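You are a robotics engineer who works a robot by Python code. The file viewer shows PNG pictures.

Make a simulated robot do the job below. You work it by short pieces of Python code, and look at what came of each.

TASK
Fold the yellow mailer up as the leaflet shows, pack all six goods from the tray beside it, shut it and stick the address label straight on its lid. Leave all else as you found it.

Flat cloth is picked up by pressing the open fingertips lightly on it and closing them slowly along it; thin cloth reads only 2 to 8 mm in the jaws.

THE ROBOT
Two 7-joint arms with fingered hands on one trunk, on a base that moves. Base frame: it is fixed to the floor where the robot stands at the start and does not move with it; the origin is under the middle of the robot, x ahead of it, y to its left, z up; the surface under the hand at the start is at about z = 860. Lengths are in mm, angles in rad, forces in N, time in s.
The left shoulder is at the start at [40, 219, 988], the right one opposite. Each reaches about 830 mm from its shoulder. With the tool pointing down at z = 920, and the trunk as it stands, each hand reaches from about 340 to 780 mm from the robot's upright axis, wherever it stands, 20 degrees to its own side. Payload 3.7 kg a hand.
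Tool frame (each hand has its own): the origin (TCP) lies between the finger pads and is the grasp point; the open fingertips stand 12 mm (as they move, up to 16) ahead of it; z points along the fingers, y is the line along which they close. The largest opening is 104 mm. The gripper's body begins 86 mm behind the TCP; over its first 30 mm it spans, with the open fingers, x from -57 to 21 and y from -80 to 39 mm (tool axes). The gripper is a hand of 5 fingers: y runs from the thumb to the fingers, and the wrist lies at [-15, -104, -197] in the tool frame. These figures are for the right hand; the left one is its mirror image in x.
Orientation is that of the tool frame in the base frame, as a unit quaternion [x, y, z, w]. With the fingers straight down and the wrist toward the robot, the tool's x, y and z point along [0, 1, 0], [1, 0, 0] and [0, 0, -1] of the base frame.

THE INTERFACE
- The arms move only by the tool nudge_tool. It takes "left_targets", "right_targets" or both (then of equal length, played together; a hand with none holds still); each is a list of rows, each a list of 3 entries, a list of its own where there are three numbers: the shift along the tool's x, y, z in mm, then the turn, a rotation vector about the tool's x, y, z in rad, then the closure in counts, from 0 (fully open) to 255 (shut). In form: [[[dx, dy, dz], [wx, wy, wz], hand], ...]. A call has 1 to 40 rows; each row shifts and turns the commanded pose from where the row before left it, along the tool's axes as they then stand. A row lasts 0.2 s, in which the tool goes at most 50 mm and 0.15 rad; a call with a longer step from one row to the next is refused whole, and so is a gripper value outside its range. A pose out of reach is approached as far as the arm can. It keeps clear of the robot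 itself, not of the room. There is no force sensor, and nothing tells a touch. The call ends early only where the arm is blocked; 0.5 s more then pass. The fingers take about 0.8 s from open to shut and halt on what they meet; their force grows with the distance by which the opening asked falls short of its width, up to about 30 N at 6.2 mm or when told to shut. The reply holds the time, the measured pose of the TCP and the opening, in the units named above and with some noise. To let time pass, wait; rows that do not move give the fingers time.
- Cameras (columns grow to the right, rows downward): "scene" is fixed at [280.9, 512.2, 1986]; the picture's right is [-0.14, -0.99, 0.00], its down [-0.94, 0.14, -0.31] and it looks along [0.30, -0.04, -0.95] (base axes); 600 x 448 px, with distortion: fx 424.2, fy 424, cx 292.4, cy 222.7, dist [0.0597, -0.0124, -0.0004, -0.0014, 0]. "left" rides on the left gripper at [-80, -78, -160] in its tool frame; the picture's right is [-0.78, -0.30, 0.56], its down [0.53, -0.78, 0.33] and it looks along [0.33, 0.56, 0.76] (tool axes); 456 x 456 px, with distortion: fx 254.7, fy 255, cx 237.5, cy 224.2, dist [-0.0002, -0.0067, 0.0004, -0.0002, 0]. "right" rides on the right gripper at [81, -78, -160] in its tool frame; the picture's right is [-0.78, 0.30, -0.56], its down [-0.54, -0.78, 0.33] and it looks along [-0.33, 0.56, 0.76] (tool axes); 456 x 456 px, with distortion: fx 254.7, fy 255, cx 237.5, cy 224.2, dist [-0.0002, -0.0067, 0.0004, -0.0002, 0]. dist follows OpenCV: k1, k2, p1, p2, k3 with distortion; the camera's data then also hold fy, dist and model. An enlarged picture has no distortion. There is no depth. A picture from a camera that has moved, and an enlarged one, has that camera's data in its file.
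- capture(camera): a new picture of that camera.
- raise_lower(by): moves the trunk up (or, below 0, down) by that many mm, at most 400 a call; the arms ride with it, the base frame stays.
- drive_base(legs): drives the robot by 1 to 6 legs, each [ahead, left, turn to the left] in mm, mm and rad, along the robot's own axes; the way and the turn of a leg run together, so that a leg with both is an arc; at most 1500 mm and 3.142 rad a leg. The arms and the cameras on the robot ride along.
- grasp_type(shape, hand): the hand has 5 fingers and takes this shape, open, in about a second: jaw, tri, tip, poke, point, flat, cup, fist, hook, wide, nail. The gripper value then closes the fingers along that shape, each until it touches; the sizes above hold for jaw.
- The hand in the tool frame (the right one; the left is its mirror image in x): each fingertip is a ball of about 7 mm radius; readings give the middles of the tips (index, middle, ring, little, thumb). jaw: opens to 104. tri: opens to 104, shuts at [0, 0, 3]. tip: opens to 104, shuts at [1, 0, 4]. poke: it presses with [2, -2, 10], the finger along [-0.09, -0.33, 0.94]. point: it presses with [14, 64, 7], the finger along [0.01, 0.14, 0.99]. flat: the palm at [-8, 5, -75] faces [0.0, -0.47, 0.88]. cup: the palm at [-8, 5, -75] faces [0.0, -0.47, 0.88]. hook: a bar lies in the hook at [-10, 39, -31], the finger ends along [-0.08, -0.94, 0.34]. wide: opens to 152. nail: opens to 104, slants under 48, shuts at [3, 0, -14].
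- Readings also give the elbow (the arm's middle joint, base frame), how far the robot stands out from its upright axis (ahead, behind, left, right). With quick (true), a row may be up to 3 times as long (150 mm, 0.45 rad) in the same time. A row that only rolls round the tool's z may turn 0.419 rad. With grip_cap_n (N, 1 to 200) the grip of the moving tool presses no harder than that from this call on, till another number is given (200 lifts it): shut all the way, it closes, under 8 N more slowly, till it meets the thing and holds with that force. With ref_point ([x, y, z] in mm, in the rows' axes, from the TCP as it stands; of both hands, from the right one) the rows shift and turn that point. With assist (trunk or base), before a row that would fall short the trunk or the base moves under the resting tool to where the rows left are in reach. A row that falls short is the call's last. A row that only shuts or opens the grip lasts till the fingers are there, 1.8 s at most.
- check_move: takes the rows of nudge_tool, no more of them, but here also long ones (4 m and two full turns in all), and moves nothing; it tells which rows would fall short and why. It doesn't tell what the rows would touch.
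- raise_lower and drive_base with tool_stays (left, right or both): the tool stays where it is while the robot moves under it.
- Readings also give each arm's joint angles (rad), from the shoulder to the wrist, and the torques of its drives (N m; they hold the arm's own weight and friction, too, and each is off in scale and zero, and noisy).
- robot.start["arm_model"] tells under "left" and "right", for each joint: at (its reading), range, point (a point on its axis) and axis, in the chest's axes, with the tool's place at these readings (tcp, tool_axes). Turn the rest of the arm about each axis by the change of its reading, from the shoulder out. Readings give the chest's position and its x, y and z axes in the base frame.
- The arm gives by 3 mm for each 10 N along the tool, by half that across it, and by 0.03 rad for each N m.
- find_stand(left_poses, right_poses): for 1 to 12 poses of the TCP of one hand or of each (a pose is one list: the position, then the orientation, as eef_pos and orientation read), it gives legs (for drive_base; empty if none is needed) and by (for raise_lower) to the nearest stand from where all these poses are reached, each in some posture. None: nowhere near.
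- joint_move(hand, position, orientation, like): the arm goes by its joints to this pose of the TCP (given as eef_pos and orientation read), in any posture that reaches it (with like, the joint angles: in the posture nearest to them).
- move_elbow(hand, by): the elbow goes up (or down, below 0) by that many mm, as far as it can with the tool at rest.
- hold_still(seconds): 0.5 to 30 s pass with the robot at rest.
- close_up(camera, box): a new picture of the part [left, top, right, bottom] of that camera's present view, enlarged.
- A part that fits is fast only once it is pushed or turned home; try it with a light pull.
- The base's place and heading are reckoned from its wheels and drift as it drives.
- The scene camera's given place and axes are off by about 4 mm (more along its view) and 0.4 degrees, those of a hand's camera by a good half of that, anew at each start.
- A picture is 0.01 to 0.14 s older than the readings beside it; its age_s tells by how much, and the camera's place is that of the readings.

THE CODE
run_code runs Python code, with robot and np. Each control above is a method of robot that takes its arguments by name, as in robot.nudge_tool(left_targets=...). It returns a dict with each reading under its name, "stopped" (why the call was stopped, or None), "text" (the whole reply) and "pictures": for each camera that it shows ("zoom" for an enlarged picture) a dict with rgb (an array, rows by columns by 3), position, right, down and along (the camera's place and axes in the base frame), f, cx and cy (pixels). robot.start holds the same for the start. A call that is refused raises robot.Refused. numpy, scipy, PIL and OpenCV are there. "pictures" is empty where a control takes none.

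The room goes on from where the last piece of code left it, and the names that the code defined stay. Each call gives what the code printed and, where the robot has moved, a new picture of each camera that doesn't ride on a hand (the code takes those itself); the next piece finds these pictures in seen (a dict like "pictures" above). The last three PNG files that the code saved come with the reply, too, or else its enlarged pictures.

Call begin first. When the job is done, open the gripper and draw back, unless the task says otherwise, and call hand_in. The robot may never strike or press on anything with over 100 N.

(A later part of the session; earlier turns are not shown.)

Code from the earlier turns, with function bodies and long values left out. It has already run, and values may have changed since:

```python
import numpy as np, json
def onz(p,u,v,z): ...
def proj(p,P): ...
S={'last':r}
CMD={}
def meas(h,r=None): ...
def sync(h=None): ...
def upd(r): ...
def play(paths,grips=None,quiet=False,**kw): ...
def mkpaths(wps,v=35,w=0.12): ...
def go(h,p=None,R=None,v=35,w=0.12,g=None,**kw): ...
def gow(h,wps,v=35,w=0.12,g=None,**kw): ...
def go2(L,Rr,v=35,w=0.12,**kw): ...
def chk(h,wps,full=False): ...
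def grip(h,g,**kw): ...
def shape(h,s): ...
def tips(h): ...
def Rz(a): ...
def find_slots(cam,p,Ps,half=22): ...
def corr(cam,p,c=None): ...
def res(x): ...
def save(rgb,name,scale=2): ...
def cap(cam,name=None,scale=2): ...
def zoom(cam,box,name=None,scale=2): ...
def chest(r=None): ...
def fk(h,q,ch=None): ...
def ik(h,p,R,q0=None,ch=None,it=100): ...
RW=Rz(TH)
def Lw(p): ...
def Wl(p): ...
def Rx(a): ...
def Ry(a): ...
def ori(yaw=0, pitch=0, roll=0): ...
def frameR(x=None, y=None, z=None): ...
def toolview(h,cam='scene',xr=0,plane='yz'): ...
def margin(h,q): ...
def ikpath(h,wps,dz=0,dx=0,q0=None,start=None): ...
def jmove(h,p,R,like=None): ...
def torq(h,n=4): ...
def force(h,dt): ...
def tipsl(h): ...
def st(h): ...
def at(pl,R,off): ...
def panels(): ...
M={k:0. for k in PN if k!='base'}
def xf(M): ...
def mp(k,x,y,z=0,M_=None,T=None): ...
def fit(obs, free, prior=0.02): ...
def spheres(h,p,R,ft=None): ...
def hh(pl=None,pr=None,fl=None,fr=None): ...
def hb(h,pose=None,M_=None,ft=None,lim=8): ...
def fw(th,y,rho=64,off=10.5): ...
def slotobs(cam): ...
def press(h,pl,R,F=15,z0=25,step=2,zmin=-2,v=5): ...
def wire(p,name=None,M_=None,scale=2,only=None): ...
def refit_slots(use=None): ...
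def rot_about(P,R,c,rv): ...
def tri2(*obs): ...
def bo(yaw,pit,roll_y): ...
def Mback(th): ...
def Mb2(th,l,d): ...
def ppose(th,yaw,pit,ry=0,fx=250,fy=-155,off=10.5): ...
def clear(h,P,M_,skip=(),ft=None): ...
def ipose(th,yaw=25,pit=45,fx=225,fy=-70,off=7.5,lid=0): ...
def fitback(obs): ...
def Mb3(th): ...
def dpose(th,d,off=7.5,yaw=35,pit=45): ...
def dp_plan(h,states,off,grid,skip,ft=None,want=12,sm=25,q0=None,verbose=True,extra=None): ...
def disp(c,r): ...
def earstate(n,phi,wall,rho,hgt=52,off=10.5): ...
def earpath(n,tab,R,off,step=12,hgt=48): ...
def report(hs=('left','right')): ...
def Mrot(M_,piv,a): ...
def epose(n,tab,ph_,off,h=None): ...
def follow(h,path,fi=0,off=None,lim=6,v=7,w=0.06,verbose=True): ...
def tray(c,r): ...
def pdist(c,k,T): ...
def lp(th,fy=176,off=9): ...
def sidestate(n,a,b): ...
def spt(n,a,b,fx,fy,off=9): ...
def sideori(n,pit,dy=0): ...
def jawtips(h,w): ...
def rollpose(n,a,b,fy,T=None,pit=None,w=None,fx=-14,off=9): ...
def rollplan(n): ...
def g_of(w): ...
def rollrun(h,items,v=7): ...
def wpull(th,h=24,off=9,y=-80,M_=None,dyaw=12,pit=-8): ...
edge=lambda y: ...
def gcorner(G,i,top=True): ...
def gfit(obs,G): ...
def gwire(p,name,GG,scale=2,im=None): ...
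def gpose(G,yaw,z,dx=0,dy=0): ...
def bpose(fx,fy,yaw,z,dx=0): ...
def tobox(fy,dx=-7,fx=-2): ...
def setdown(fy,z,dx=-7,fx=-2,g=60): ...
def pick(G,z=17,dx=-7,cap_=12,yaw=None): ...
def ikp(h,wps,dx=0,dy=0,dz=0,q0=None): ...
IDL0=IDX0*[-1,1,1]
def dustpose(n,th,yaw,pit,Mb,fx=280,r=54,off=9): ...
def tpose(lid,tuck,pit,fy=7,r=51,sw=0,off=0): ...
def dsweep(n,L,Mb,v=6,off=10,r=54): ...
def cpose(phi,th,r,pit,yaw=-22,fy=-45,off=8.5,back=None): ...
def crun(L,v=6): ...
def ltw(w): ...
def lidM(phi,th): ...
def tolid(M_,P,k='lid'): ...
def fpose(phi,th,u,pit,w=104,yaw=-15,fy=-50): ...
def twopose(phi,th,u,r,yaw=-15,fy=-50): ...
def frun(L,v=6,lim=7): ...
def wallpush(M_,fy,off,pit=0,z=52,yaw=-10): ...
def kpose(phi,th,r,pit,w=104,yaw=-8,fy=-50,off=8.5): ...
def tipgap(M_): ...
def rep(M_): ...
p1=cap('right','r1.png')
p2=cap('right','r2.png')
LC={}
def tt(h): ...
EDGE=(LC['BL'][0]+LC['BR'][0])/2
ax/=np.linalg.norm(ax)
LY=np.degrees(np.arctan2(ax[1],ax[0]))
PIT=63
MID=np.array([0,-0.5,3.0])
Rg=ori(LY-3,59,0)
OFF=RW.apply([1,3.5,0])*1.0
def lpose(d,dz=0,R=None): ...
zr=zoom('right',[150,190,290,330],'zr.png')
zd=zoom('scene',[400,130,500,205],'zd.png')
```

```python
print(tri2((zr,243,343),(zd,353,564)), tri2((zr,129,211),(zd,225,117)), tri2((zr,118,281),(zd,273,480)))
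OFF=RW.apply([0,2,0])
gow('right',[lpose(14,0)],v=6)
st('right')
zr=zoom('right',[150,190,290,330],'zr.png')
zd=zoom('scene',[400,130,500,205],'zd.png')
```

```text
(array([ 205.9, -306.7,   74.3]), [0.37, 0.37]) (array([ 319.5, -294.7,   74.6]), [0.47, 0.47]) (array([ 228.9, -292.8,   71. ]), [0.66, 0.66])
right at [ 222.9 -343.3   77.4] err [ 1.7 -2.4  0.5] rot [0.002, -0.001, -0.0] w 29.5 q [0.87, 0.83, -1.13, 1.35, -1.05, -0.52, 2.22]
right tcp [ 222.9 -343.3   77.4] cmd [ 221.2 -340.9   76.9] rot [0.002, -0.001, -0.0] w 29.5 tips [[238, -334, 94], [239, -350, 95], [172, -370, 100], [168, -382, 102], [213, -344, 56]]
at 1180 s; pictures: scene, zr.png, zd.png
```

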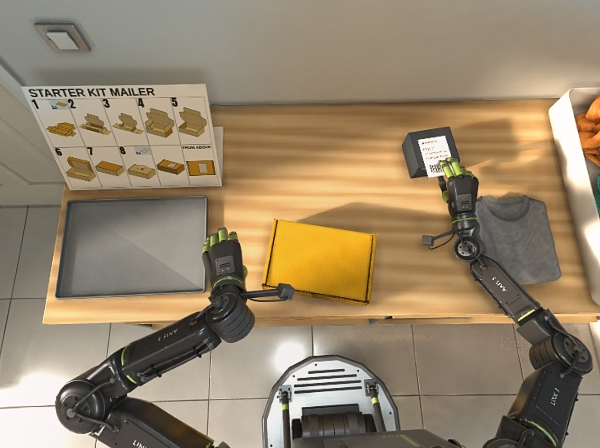

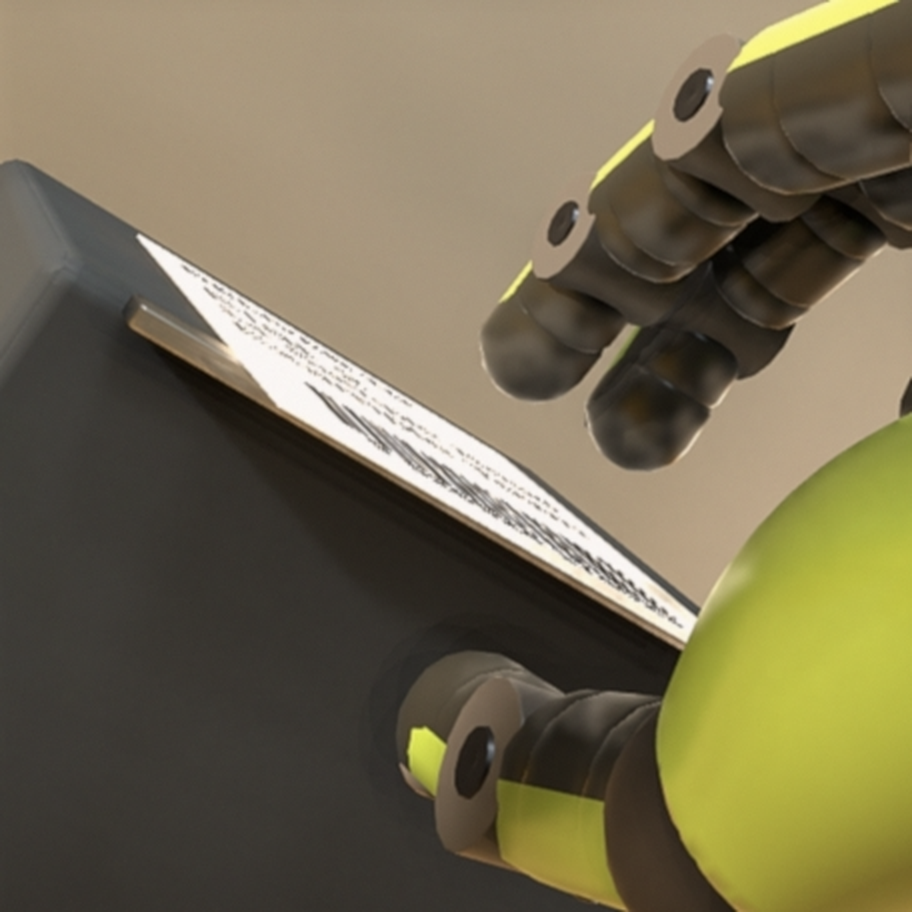

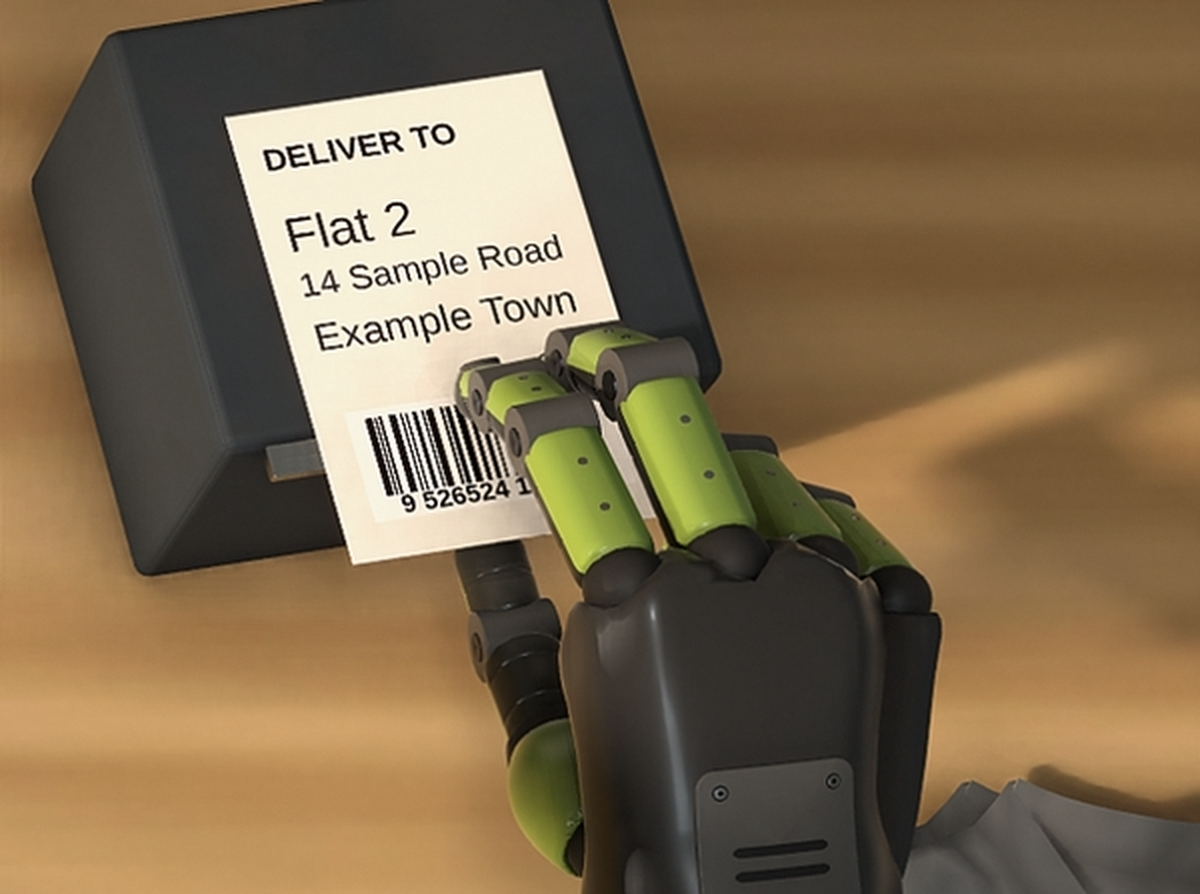

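```python
grip('right',g_of(14),grip_cap_n=10)
print(S['last']['right_fingertips'])
zr0=zoom('right',[150,190,290,330],'zr0.png')
grip('right',255,grip_cap_n=10)
upd(robot.hold_still(seconds=0.6))
st('right'); print(S['last']['right_fingertips'])
zr=zoom('right',[150,190,290,330],'zr.png')
zd=zoom('scene',[400,130,500,205],'zd.png')
```

```text
right at [ 223.  -343.5   77.4] err [ 1.8 -2.6  0.5] rot [0.002, -0.002, 0.003] w 14.9 q [0.87, 0.83, -1.13, 1.35, -1.05, -0.52, 2.22]
[[9.4, 14.0, 3.9], [-8.8, 14.0, 3.7], [-24.5, -7.4, -56.1], [-36.1, -8.1, -61.1], [-0.1, -15.4, 2.8]]
right at [ 221.7 -344.5   79. ] err [ 0.5 -3.6  2.1] rot [0.002, -0.009, -0.002] w 2.2 q [0.87, 0.83, -1.13, 1.35, -1.07, -0.52, 2.23]
right tcp [ 221.5 -343.8   78. ] cmd [ 221.2 -340.9   76.9] rot [0.001, -0.009, -0.001] w 2.1 tips [[227, -334, 80], [229, -352, 82], [164, -372, 106], [161, -384, 107], [219, -344, 70]]
[[9.6, 5.2, 4.1], [-8.1, 6.6, 4.2], [-24.9, -6.2, -65.1], [-37.4, -6.8, -68.3], [0.2, -7.8, 2.1]]
at 1183 s; pictures: scene, zr0.png, zr.png, zd.png
```

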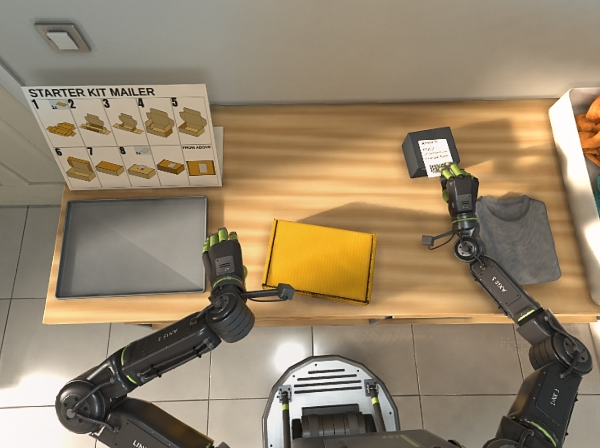

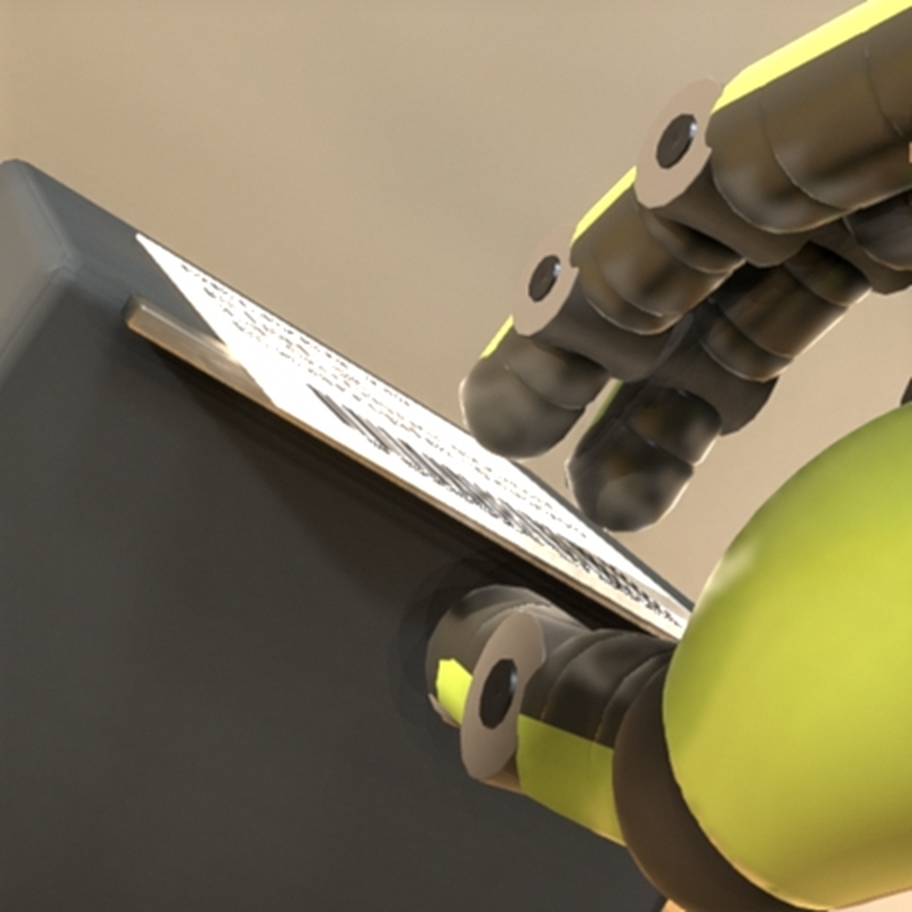

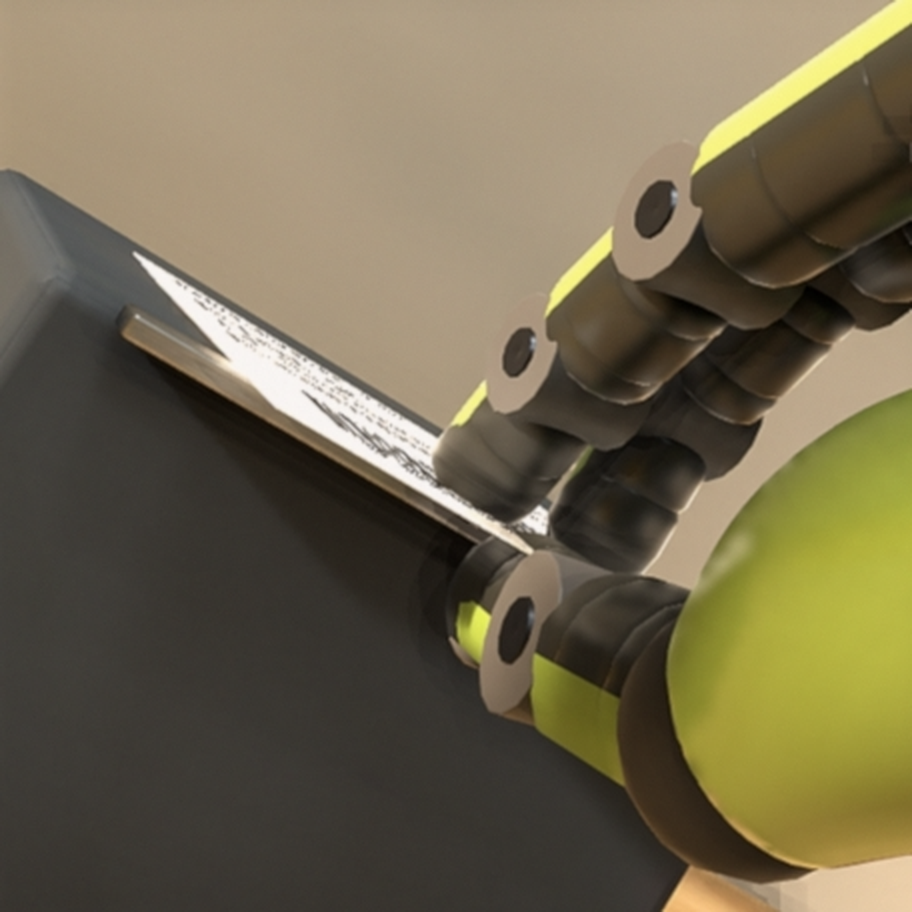

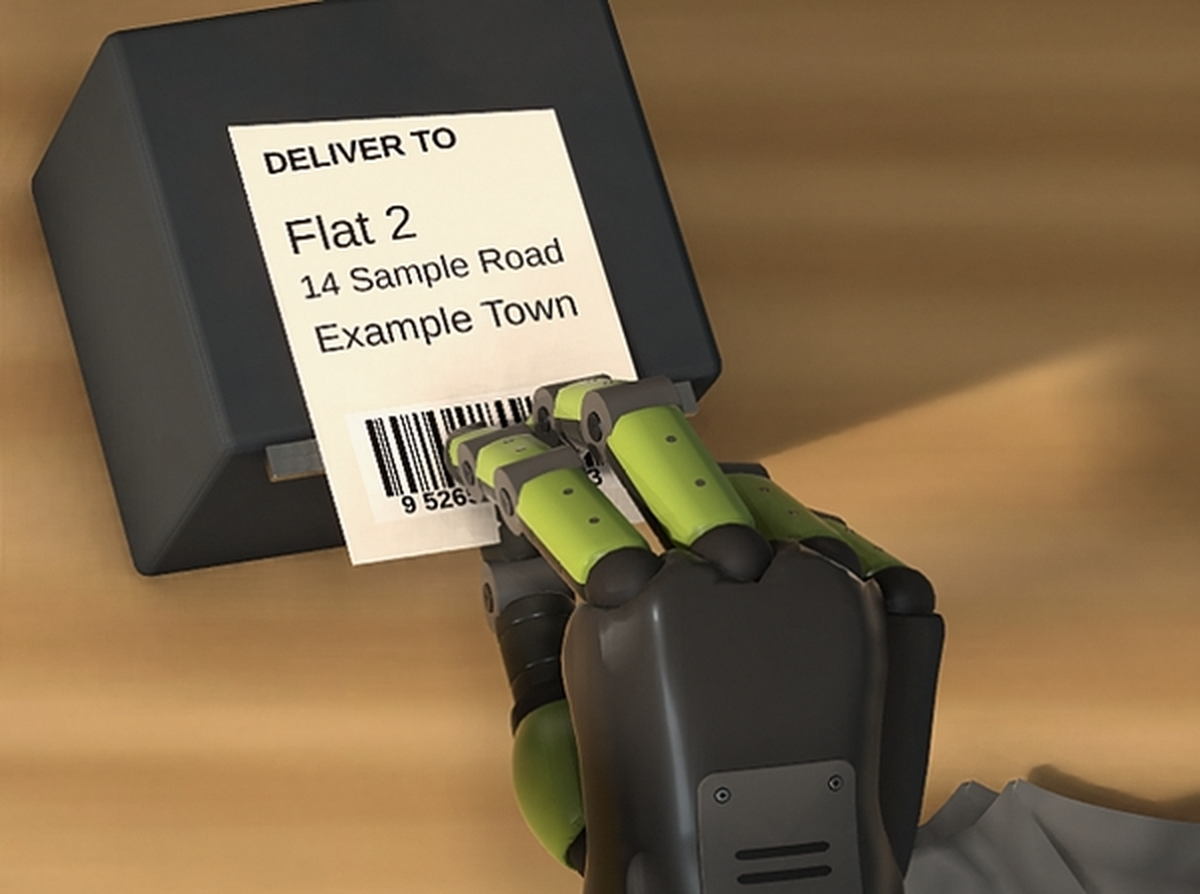

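```python
t0=torq('right')
P,R=CMD['right']
axw=RW.apply(ax)
go('right',P+np.array([0,0,6])-axw*1,R,v=2)
print(np.round(force('right',torq('right')-t0),1)); print(S['last']['right_fingertips'])
zr0=zoom('right',[150,190,290,330],'zr0.png')
go('right',P+np.array([0,0,18])-axw*4,R,v=3)
print(np.round(force('right',torq('right')-t0),1)); print(S['last']['right_fingertips'])
zr=zoom('right',[150,190,290,330],'zr.png')
zd=zoom('scene',[400,130,500,205],'zd.png')
```

```text
right at [ 220.  -341.9   83.5] err [-0.1 -0.9  0.6] rot [0.002, -0.008, -0.0] w 2.2 q [0.87, 0.84, -1.13, 1.37, -1.03, -0.52, 2.2]
[-1.  -0.5  1.2]
[[9.6, 5.2, 4.1], [-7.9, 6.4, 3.9], [-25.0, -5.4, -64.9], [-37.2, -5.7, -70.7], [0.2, -7.8, 2.1]]
right at [ 217.9 -344.1   94.6] err [ 0.7 -2.8 -0.3] rot [0.0, -0.003, 0.0] w 1.0 q [0.9, 0.86, -1.16, 1.41, -0.96, -0.53, 2.15]
[-0.7 -0.7  2.7]
[[8.4, 3.8, 3.1], [-8.3, 5.0, 3.2], [-25.0, -5.4, -64.9], [-37.3, -4.7, -69.9], [-0.6, -6.8, 1.7]]
at 1192 s; pictures: scene, zr0.png, zr.png, zd.png
```

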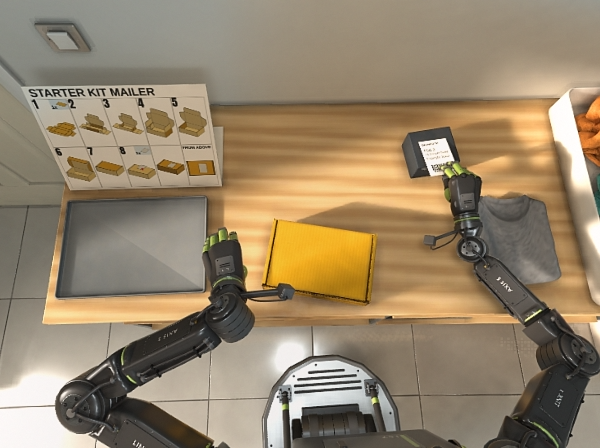

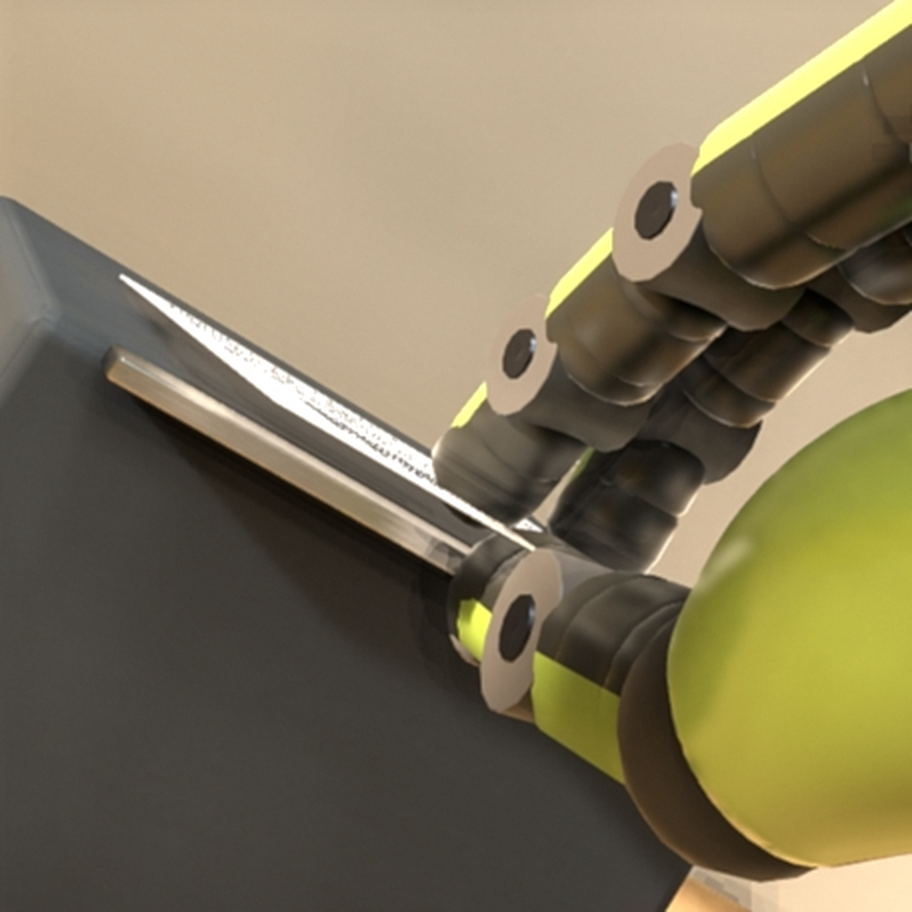

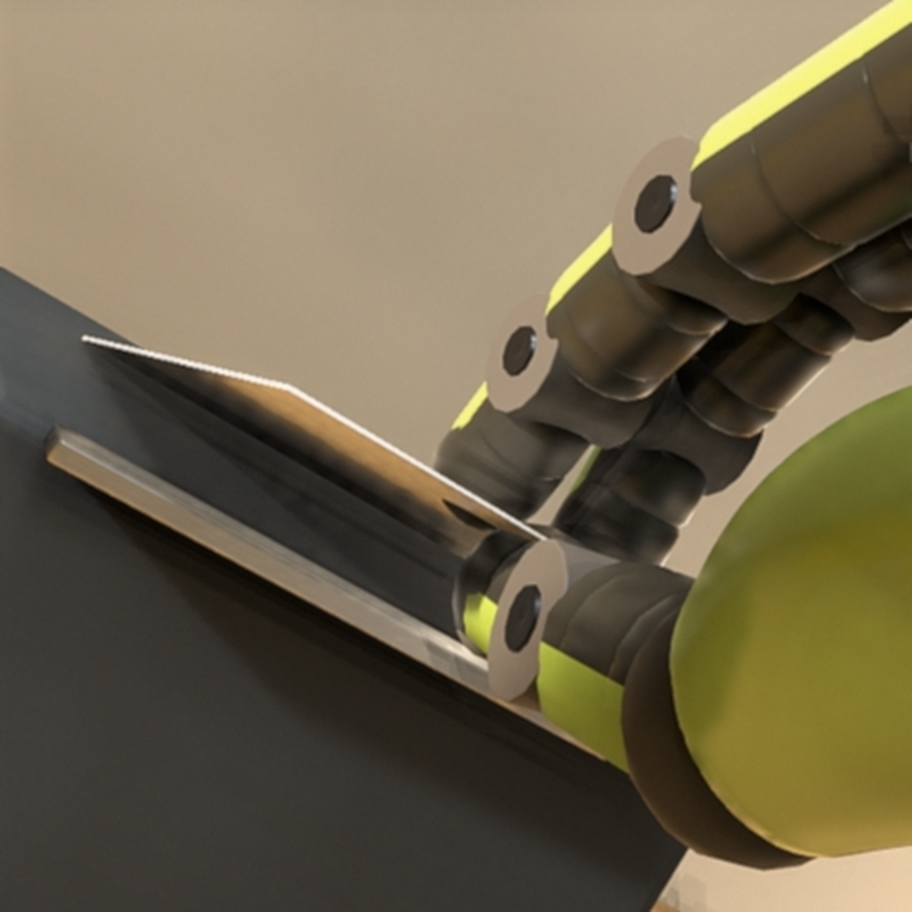

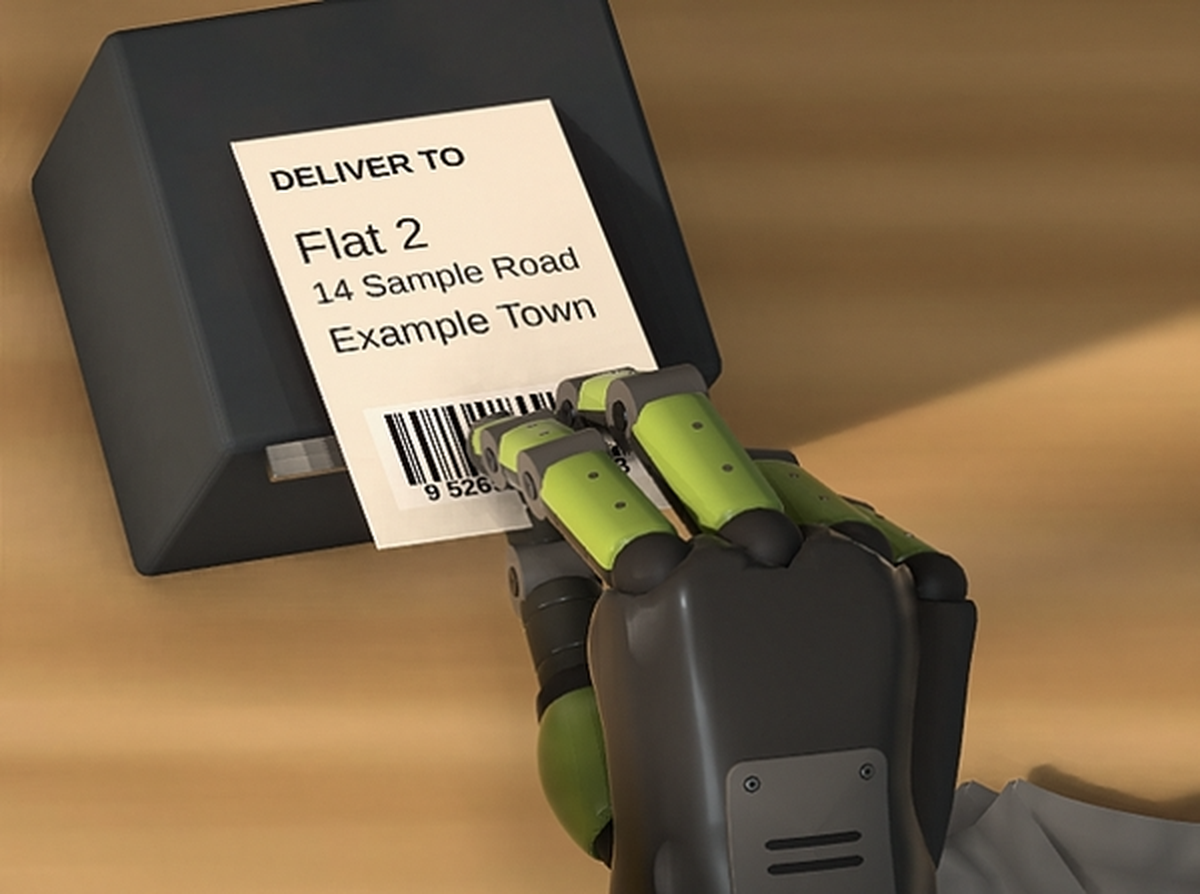

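```python
go('right',P+np.array([0,0,45])-axw*2,R,v=4)
print(np.round(force('right',torq('right')-t0),1)); print(S['last']['right_fingertips'])
zr0=zoom('right',[120,190,300,370],'zr0.png')
go('right',P+np.array([0,0,85])-axw*2,R,v=5)
print(np.round(force('right',torq('right')-t0),1)); print(S['last']['right_fingertips'])
zr=zoom('right',[120,190,300,370],'zr.png')
zd=zoom('scene',[400,120,500,195],'zd.png')
```

```text
right at [ 219.5 -343.5  122.7] err [ 0.3 -2.4  0.8] rot [0.002, -0.002, 0.003] w 0.0 q [0.95, 0.89, -1.16, 1.46, -0.83, -0.52, 2.05]
[ 1.1 -0.5  2.9]
[[8.4, 3.8, 3.1], [-9.8, 5.1, 3.1], [-25.0, -5.4, -64.9], [-37.3, -4.7, -69.9], [-0.6, -6.8, 1.7]]
right at [ 216.7 -345.2  162.2] err [-2.5 -4.1  0.3] rot [0.001, -0.0, -0.001] w 0.7 q [1.03, 0.93, -1.18, 1.52, -0.65, -0.52, 1.91]
[4.  0.3 2.6]
[[9.2, 3.8, 4.5], [-9.8, 5.1, 3.1], [-25.0, -5.4, -64.9], [-37.3, -4.7, -69.9], [-0.2, -6.1, 2.4]]
at 1200 s; pictures: scene, zr0.png, zr.png, zd.png
```

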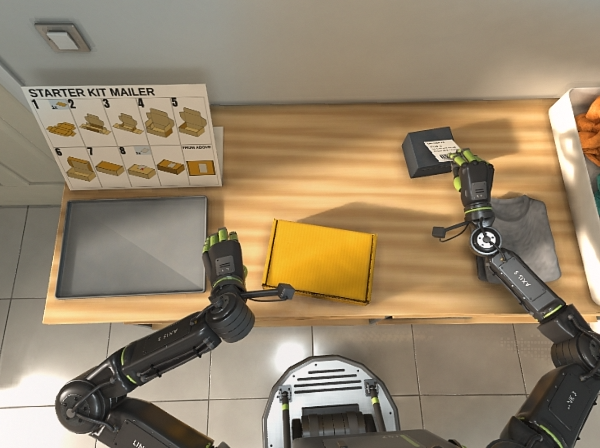

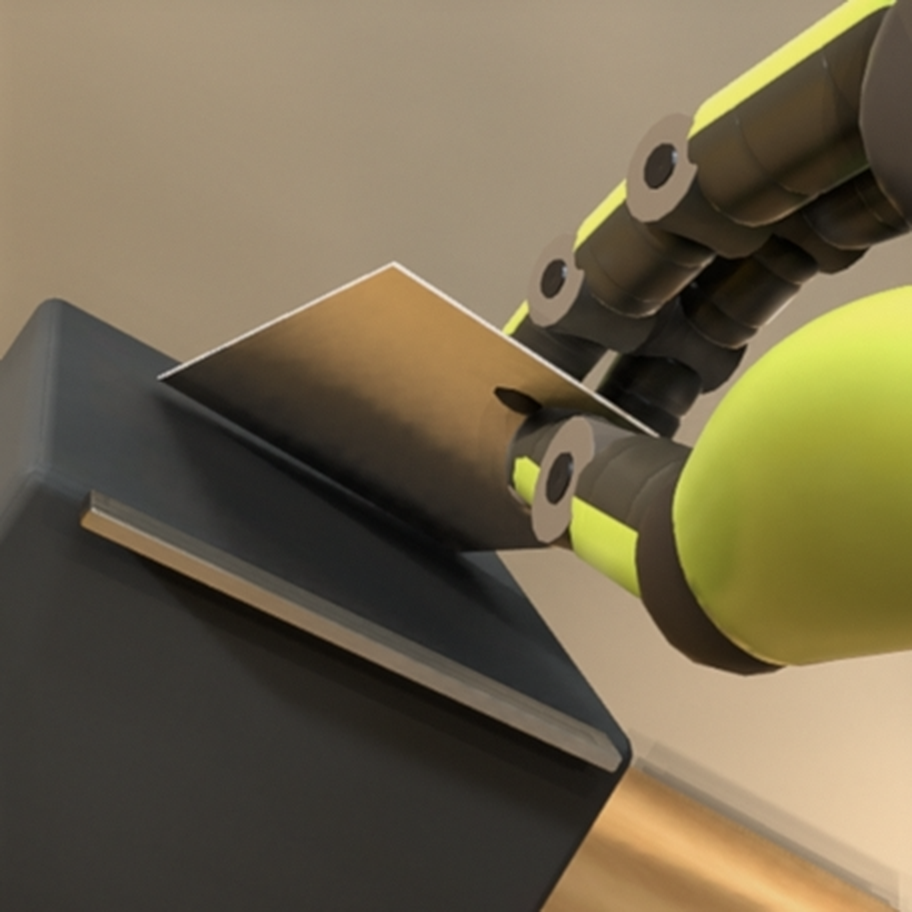

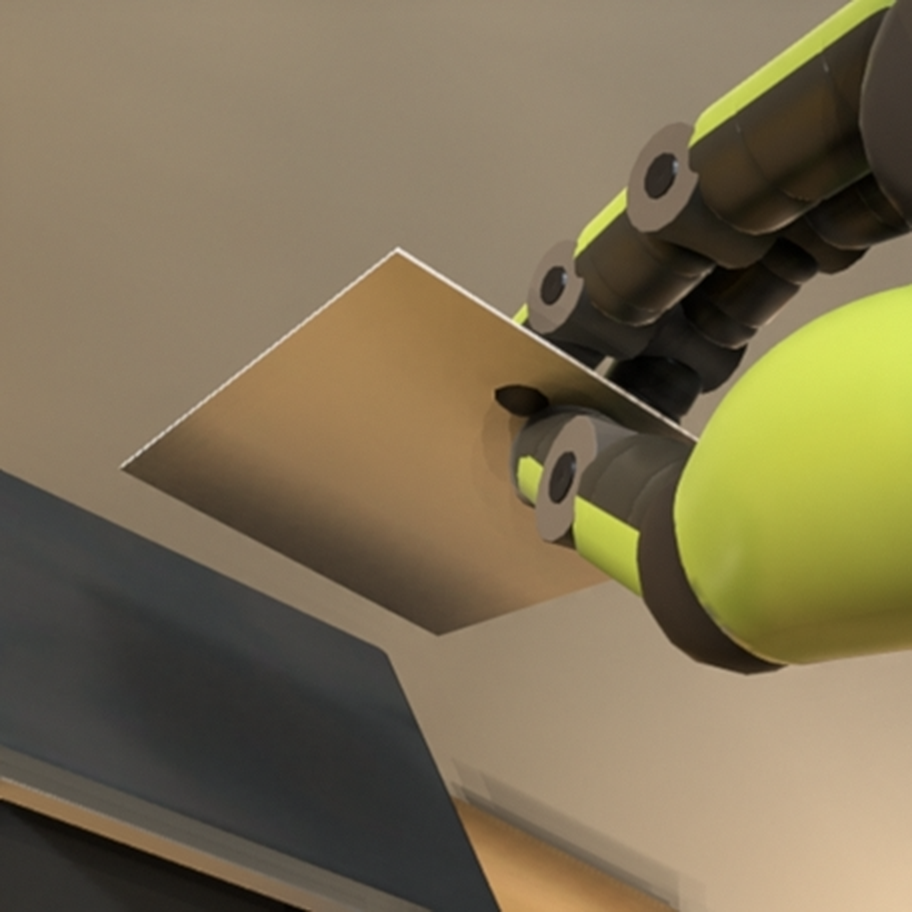

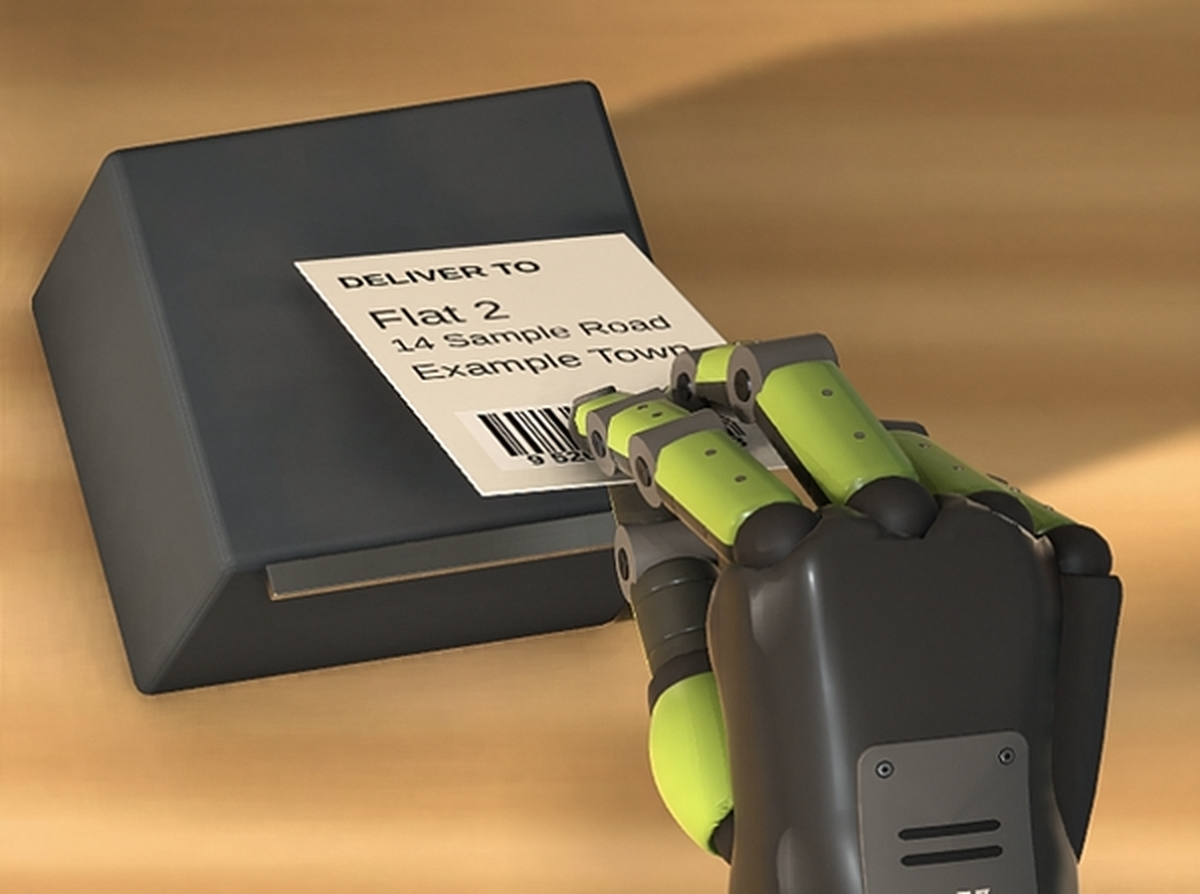

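```python
from scipy.spatial.transform import Rotation as Rot
from scipy.optimize import least_squares
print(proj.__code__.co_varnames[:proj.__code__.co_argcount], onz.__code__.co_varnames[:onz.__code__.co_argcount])
pm,Rm=meas('right')
for n,a,b in [('NL',(398,249),(482,495)),('FL',(121,467),(295,262)),('FR',(440,634),(625,234))]:
    q,e=tri2((zr,*a),(zd,*b)); print(n,q,e,'tool',Rm.inv().apply(Lw(q)-pm).round(1))
print(proj(zd,Lw(tri2((zr,398,249),(zd,482,495))[0])))
z=zoom('scene',[250,200,390,305],'z.png')
```

```text
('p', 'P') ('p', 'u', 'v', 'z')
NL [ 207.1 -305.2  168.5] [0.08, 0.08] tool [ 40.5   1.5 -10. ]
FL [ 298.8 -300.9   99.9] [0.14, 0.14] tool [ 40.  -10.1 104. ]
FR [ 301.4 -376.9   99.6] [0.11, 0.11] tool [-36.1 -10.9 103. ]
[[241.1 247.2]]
at 1200 s; pictures: z.png
```

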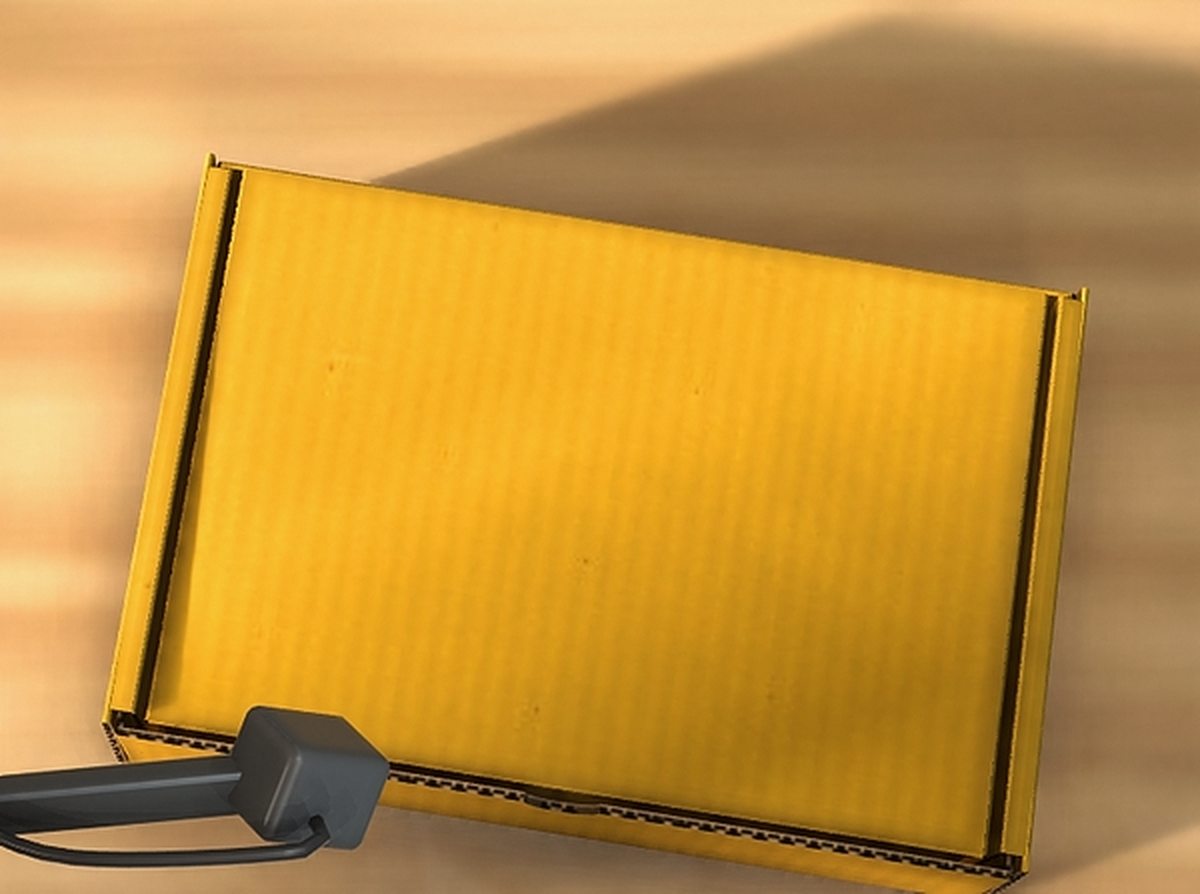

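```python
import cv2
H=cv2.getPerspectiveTransform(np.float32([(753,403),(1061,394),(1089,557),(787,567)]),np.float32([(89,135),(89,-135),(-89,-135),(-89,135)]))
q=cv2.perspectiveTransform(np.float32([[(892,429),(980,426),(999,533),(912,535)]]),H)[0]; print(q.round(1),q.mean(0))
def onz2(p,u,v,zl): 
    return Wl(onz(p,u/2,v/2,Lw([0,0,zl])[2]))
LID={n:onz2(z,u,v,zz) for n,u,v,zz in [('BL',241,170,80.5),('BR',1048,295,80.5),('FL',146,722,77.5),('FR',986,858,77.5)]}
for n in LID: print(n,LID[n].round(1))
OUT={n:onz2(z,u,v,80) for n,u,v in [('BL',208,155),('BR',1088,289),('FL',104,722),('FR',1029,872)]}
for n in OUT: print(n,OUT[n].round(1))
def yawof(D):
    a=(D['BL']-D['FL'])+(D['BR']-D['FR']); b=(D['BL']-D['BR'])+(D['FL']-D['FR'])
    return np.degrees(np.arctan2(a[1],a[0])), np.degrees(np.arctan2(-b[0],b[1])), np.linalg.norm(a)/2, np.linalg.norm(b)/2, sum(D.values())/4
print(yawof(LID),yawof(OUT))
```

```text
[[ 57.   18.7]
 [ 57.4 -58.9]
 [-59.3 -58.5]
 [-58.4  19. ]] [ -0.8 -19.9]
BL [108.7 103.5  80.5]
BR [  54.2 -137.2   80.5]
FL [-57.5 139.9  77.5]
FR [-111.7  -99.9   77.5]
BL [114.3 113.3  80. ]
BR [  55.4 -149.6   80. ]
FL [-57.1 152.   80. ]
FR [-116.7 -111.3   80. ]
(np.float64(-12.533713895398087), np.float64(-12.751869346300849), np.float64(170.08854428172478), np.float64(246.32033346089068), array([-1.6,  1.6, 79. ])) (np.float64(-12.63803086648633), np.float64(-12.683564549161193), np.float64(176.04484777109528), np.float64(269.6596926426814), array([-1. ,  1.1, 80. ]))
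at 1200 s; pictures: none, as the robot has not moved
```

```python
M.update(x=-1.0,y=1.2,yaw=-12.65,lid=89.6,tuck=89,front=90.5)
def bf(fx,fy,zz):
    a=np.radians(M['yaw']); return np.array([M['x']+fx*np.cos(a)-fy*np.sin(a), M['y']+fx*np.sin(a)+fy*np.cos(a), zz])
def lidz(fx): return 79+fx*1.5/85
NLt,FLt,FRt=np.array([40.5,1.5,-10.]),np.array([40,-10.1,104.]),np.array([-36.1,-10.9,103.])
def labframe(NLt,FLt,FRt):
    e1=FLt-NLt; e1/=np.linalg.norm(e1); e2=FLt-FRt; e2/=np.linalg.norm(e2)
    e3=np.cross(e1,e2); e3/=np.linalg.norm(e3)
    e1b=np.cross(e2,e3); e1=(e1+e1b); e1/=np.linalg.norm(e1); e2=np.cross(e3,e1)
    Rtl=Rot.from_matrix(np.c_[e1,e2,e3]); Ft=(FLt+FRt)/2
    return Rtl,Ft
Rtl,Ft=labframe(NLt,FLt,FRt)
LP=101.0
PINt=Ft-Rtl.apply([LP,0,0]); print('pinch pt in tool',PINt)
TX,TY=56.8,-20.0
def rpose(alpha,an=30,dz=0,dx=0,dy=0,dyaw=0):
    Rh=RW*Rot.from_euler('ZY',[M['yaw']+dyaw,an],degrees=True)*Rtl.inv()
    a=np.radians(alpha)
    pin=bf(TX+dx-LP*np.cos(a),TY+dy,lidz(TX)+LP*np.sin(a)+dz)
    return (Lw(pin)-Rh.apply(PINt),Rh)
P,R=CMD['right']
wr=[(P+np.array([0,0,25]),R),(Lw([100,-220,195]),ori(-2,61,0)),rpose(30,30,45),rpose(30,30,5),rpose(13,30),rpose(13,30,5,-40)]
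print(chk('right',wr))
for w in wr: print(Wl(w[0]).round(0), Wl(w[0]+w[1].apply([-15,-104,-197])).round(0))
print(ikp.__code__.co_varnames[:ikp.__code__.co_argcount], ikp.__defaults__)
print(ikp('right',wr))
print(IDL0)
```

```text
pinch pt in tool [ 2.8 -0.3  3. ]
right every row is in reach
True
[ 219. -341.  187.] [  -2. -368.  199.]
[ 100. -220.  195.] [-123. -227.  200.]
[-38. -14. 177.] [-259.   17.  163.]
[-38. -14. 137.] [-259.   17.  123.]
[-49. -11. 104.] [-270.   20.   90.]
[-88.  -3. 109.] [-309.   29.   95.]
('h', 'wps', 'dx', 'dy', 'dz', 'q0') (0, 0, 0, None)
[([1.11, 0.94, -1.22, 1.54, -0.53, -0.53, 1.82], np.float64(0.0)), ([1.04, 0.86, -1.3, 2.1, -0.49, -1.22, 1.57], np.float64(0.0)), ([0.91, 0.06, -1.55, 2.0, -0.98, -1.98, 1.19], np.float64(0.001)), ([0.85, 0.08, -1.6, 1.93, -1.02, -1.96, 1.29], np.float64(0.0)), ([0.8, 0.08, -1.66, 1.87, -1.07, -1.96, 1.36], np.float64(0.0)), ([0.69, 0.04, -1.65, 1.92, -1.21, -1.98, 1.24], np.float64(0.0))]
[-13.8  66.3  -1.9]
at 1200 s; pictures: scene
```

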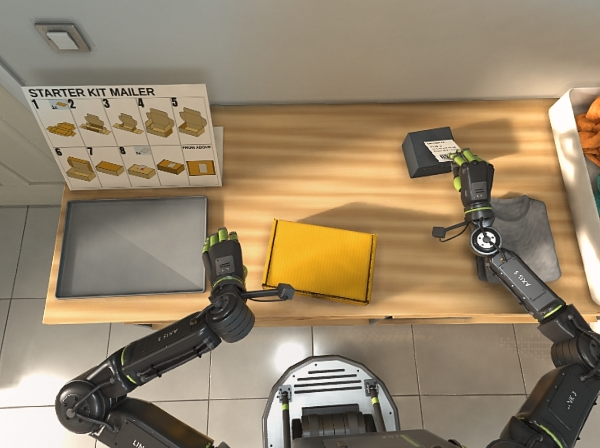

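```python
print(robot.start['arm_model']['right']['range'])
def lpin(fx,fy,zz,yaw=-80,pit=35):
    R_=bo(yaw,pit,0)
    return at(bf(fx,fy,zz),R_,IDL0)
wl=[(Lw([20,200,220]),ori(-40,25,0)),lpin(37,60,190),lpin(37,-20,130),lpin(37,-20,90),lpin(-45,-20,86),lpin(-45,-50,86),lpin(45,-50,87)]
for w in wl: print(Wl(w[0]).round(0), Wl(w[0]+w[1].apply([15,-104,-197])).round(0), Wl(w[0]+w[1].apply([-80,-78,-160])).round(0))
for dx,dy in [(0,0),(-40,130),(-40,170),(0,150)]:
    print(dx,dy)
    print(' R',[(q,float(e)) for q,e in ikp('right',wr[2:],dx,dy)][::2])
    print(' L',[(q,float(e)) for q,e in ikp('left',wl,dx,dy)][2:])
```

```text
[[-1.15192, 2.96706], [-0.40143, 2.56563], [-2.56563, 2.56563], [0.03491, 2.51327], [-2.86234, 2.86234], [-2.00713, 2.00713], [-3.00197, 3.00197]]
[ 20. 200. 220.] [-106.  326.  355.] [-137.  228.  332.]
[ 64. 104. 150.] [ 89. 301. 252.] [ -8. 263. 237.]
[47. 26. 90.] [ 71. 223. 192.] [-26. 185. 177.]
[47. 26. 50.] [ 71. 223. 152.] [-26. 185. 137.]
[-33.  44.  46.] [ -9. 241. 148.] [-106.  203.  133.]
[-40.  15.  46.] [-15. 212. 148.] [-112.  174.  133.]
[48. -5. 47.] [ 72. 192. 149.] [-25. 154. 134.]
0 0
 R [([0.91, 0.06, -1.55, 2.0, -0.98, -1.98, 1.19], 0.0), ([0.8, 0.08, -1.66, 1.87, -1.07, -1.96, 1.36], 0.0)]
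 L [([1.12, 0.59, -1.09, 1.16, 2.36, -1.19, -1.39], 0.0), ([1.06, 0.56, -1.09, 1.1, 2.36, -1.19, -1.48], 0.0), ([0.91, 0.81, -1.08, 1.53, 2.36, -1.03, -1.42], 0.0), ([0.92, 0.78, -1.1, 1.57, 2.32, -0.96, -1.37], 0.0), ([1.06, 0.51, -1.1, 1.1, 2.33, -1.14, -1.46], 0.0)]
-40 130
 R [([0.88, 0.52, -1.43, 2.23, -0.87, -1.77, 1.32], 0.0), ([0.77, 0.52, -1.53, 2.11, -1.02, -1.76, 1.48], 0.0)]
 L [([1.18, 0.2, -1.05, 0.83, 2.2, -1.15, -1.37], 0.0), ([1.13, 0.16, -1.04, 0.74, 2.2, -1.16, -1.48], 0.0), ([0.98, 0.44, -1.08, 1.32, 2.15, -0.95, -1.26], 0.0), ([0.99, 0.39, -1.11, 1.33, 2.11, -0.89, -1.22], 0.0), ([1.15, 0.08, -1.05, 0.66, 2.19, -1.14, -1.49], 0.0)]
-40 170
 R [([0.86, 0.66, -1.39, 2.3, -0.85, -1.71, 1.38], 0.0), ([0.73, 0.66, -1.5, 2.17, -1.02, -1.7, 1.54], 0.0)]
 L [([1.2, 0.1, -1.05, 0.76, 2.18, -1.11, -1.37], 0.0), ([1.15, 0.06, -1.04, 0.66, 2.18, -1.13, -1.48], 0.0), ([1.0, 0.35, -1.11, 1.29, 2.1, -0.9, -1.23], 0.0), ([1.01, 0.3, -1.14, 1.28, 2.07, -0.85, -1.19], 0.0), ([1.18, -0.04, -1.04, 0.53, 2.18, -1.12, -1.52], 0.0)]
0 150
 R [([0.82, 0.58, -1.46, 2.38, -0.96, -1.83, 1.28], 0.0), ([0.7, 0.59, -1.57, 2.24, -1.12, -1.81, 1.45], 0.0)]
 L [([1.13, 0.29, -1.1, 1.11, 2.17, -0.99, -1.24], 0.0), ([1.07, 0.26, -1.1, 1.05, 2.17, -1.0, -1.34], 0.0), ([0.96, 0.49, -1.15, 1.51, 2.1, -0.81, -1.16], 0.0), ([0.98, 0.43, -1.19, 1.51, 2.06, -0.75, -1.11], 0.0), ([1.08, 0.18, -1.11, 0.98, 2.16, -0.97, -1.34], 0.001)]
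at 1200 s; pictures: none, as the robot has not moved
```

```python
P,R=CMD['right']
go('right',P+np.array([0,0,25]),R,v=8)
r=robot.drive_base(legs=[[-20,130,0]]); upd(r); sync(); print(r['stopped'], r['robot x, y, heading'])
shape('left','point')
st('left'); st('right')
zr=zoom('right',[120,190,300,370],'zr.png')
```

```text
right at [ 220.8 -342.4  186.2] err [ 1.6 -1.3 -0.7] rot [0.001, -0.001, 0.001] w 0.3 q [1.1, 0.95, -1.22, 1.55, -0.56, -0.53, 1.85]
None [5.6, 530.9, -0.082]
left point [[-15.6, 66.5, -1.2], [8.9, -7.8, -52.5], [24.3, -11.0, -54.5], [37.1, -10.9, -61.9], [-18.8, 33.1, -28.1]] None
left tcp [-41.6 329.7 218.5] cmd [-43.4 329.7 218.7] rot [0.003, 0.0, 0.002] w 0.3 tips [[25, 326, 231], [-60, 335, 269], [-66, 350, 270], [-69, 362, 278], [-11, 316, 252]]
right tcp [ 199.2 -213.2  185.7] cmd [ 198.9 -212.3  186.2] rot [-0.0, -0.001, 0.003] w 0.3 tips [[203, -204, 188], [205, -223, 188], [142, -241, 214], [139, -254, 218], [198, -213, 179]]
at 1204 s; pictures: scene, zr.png
```

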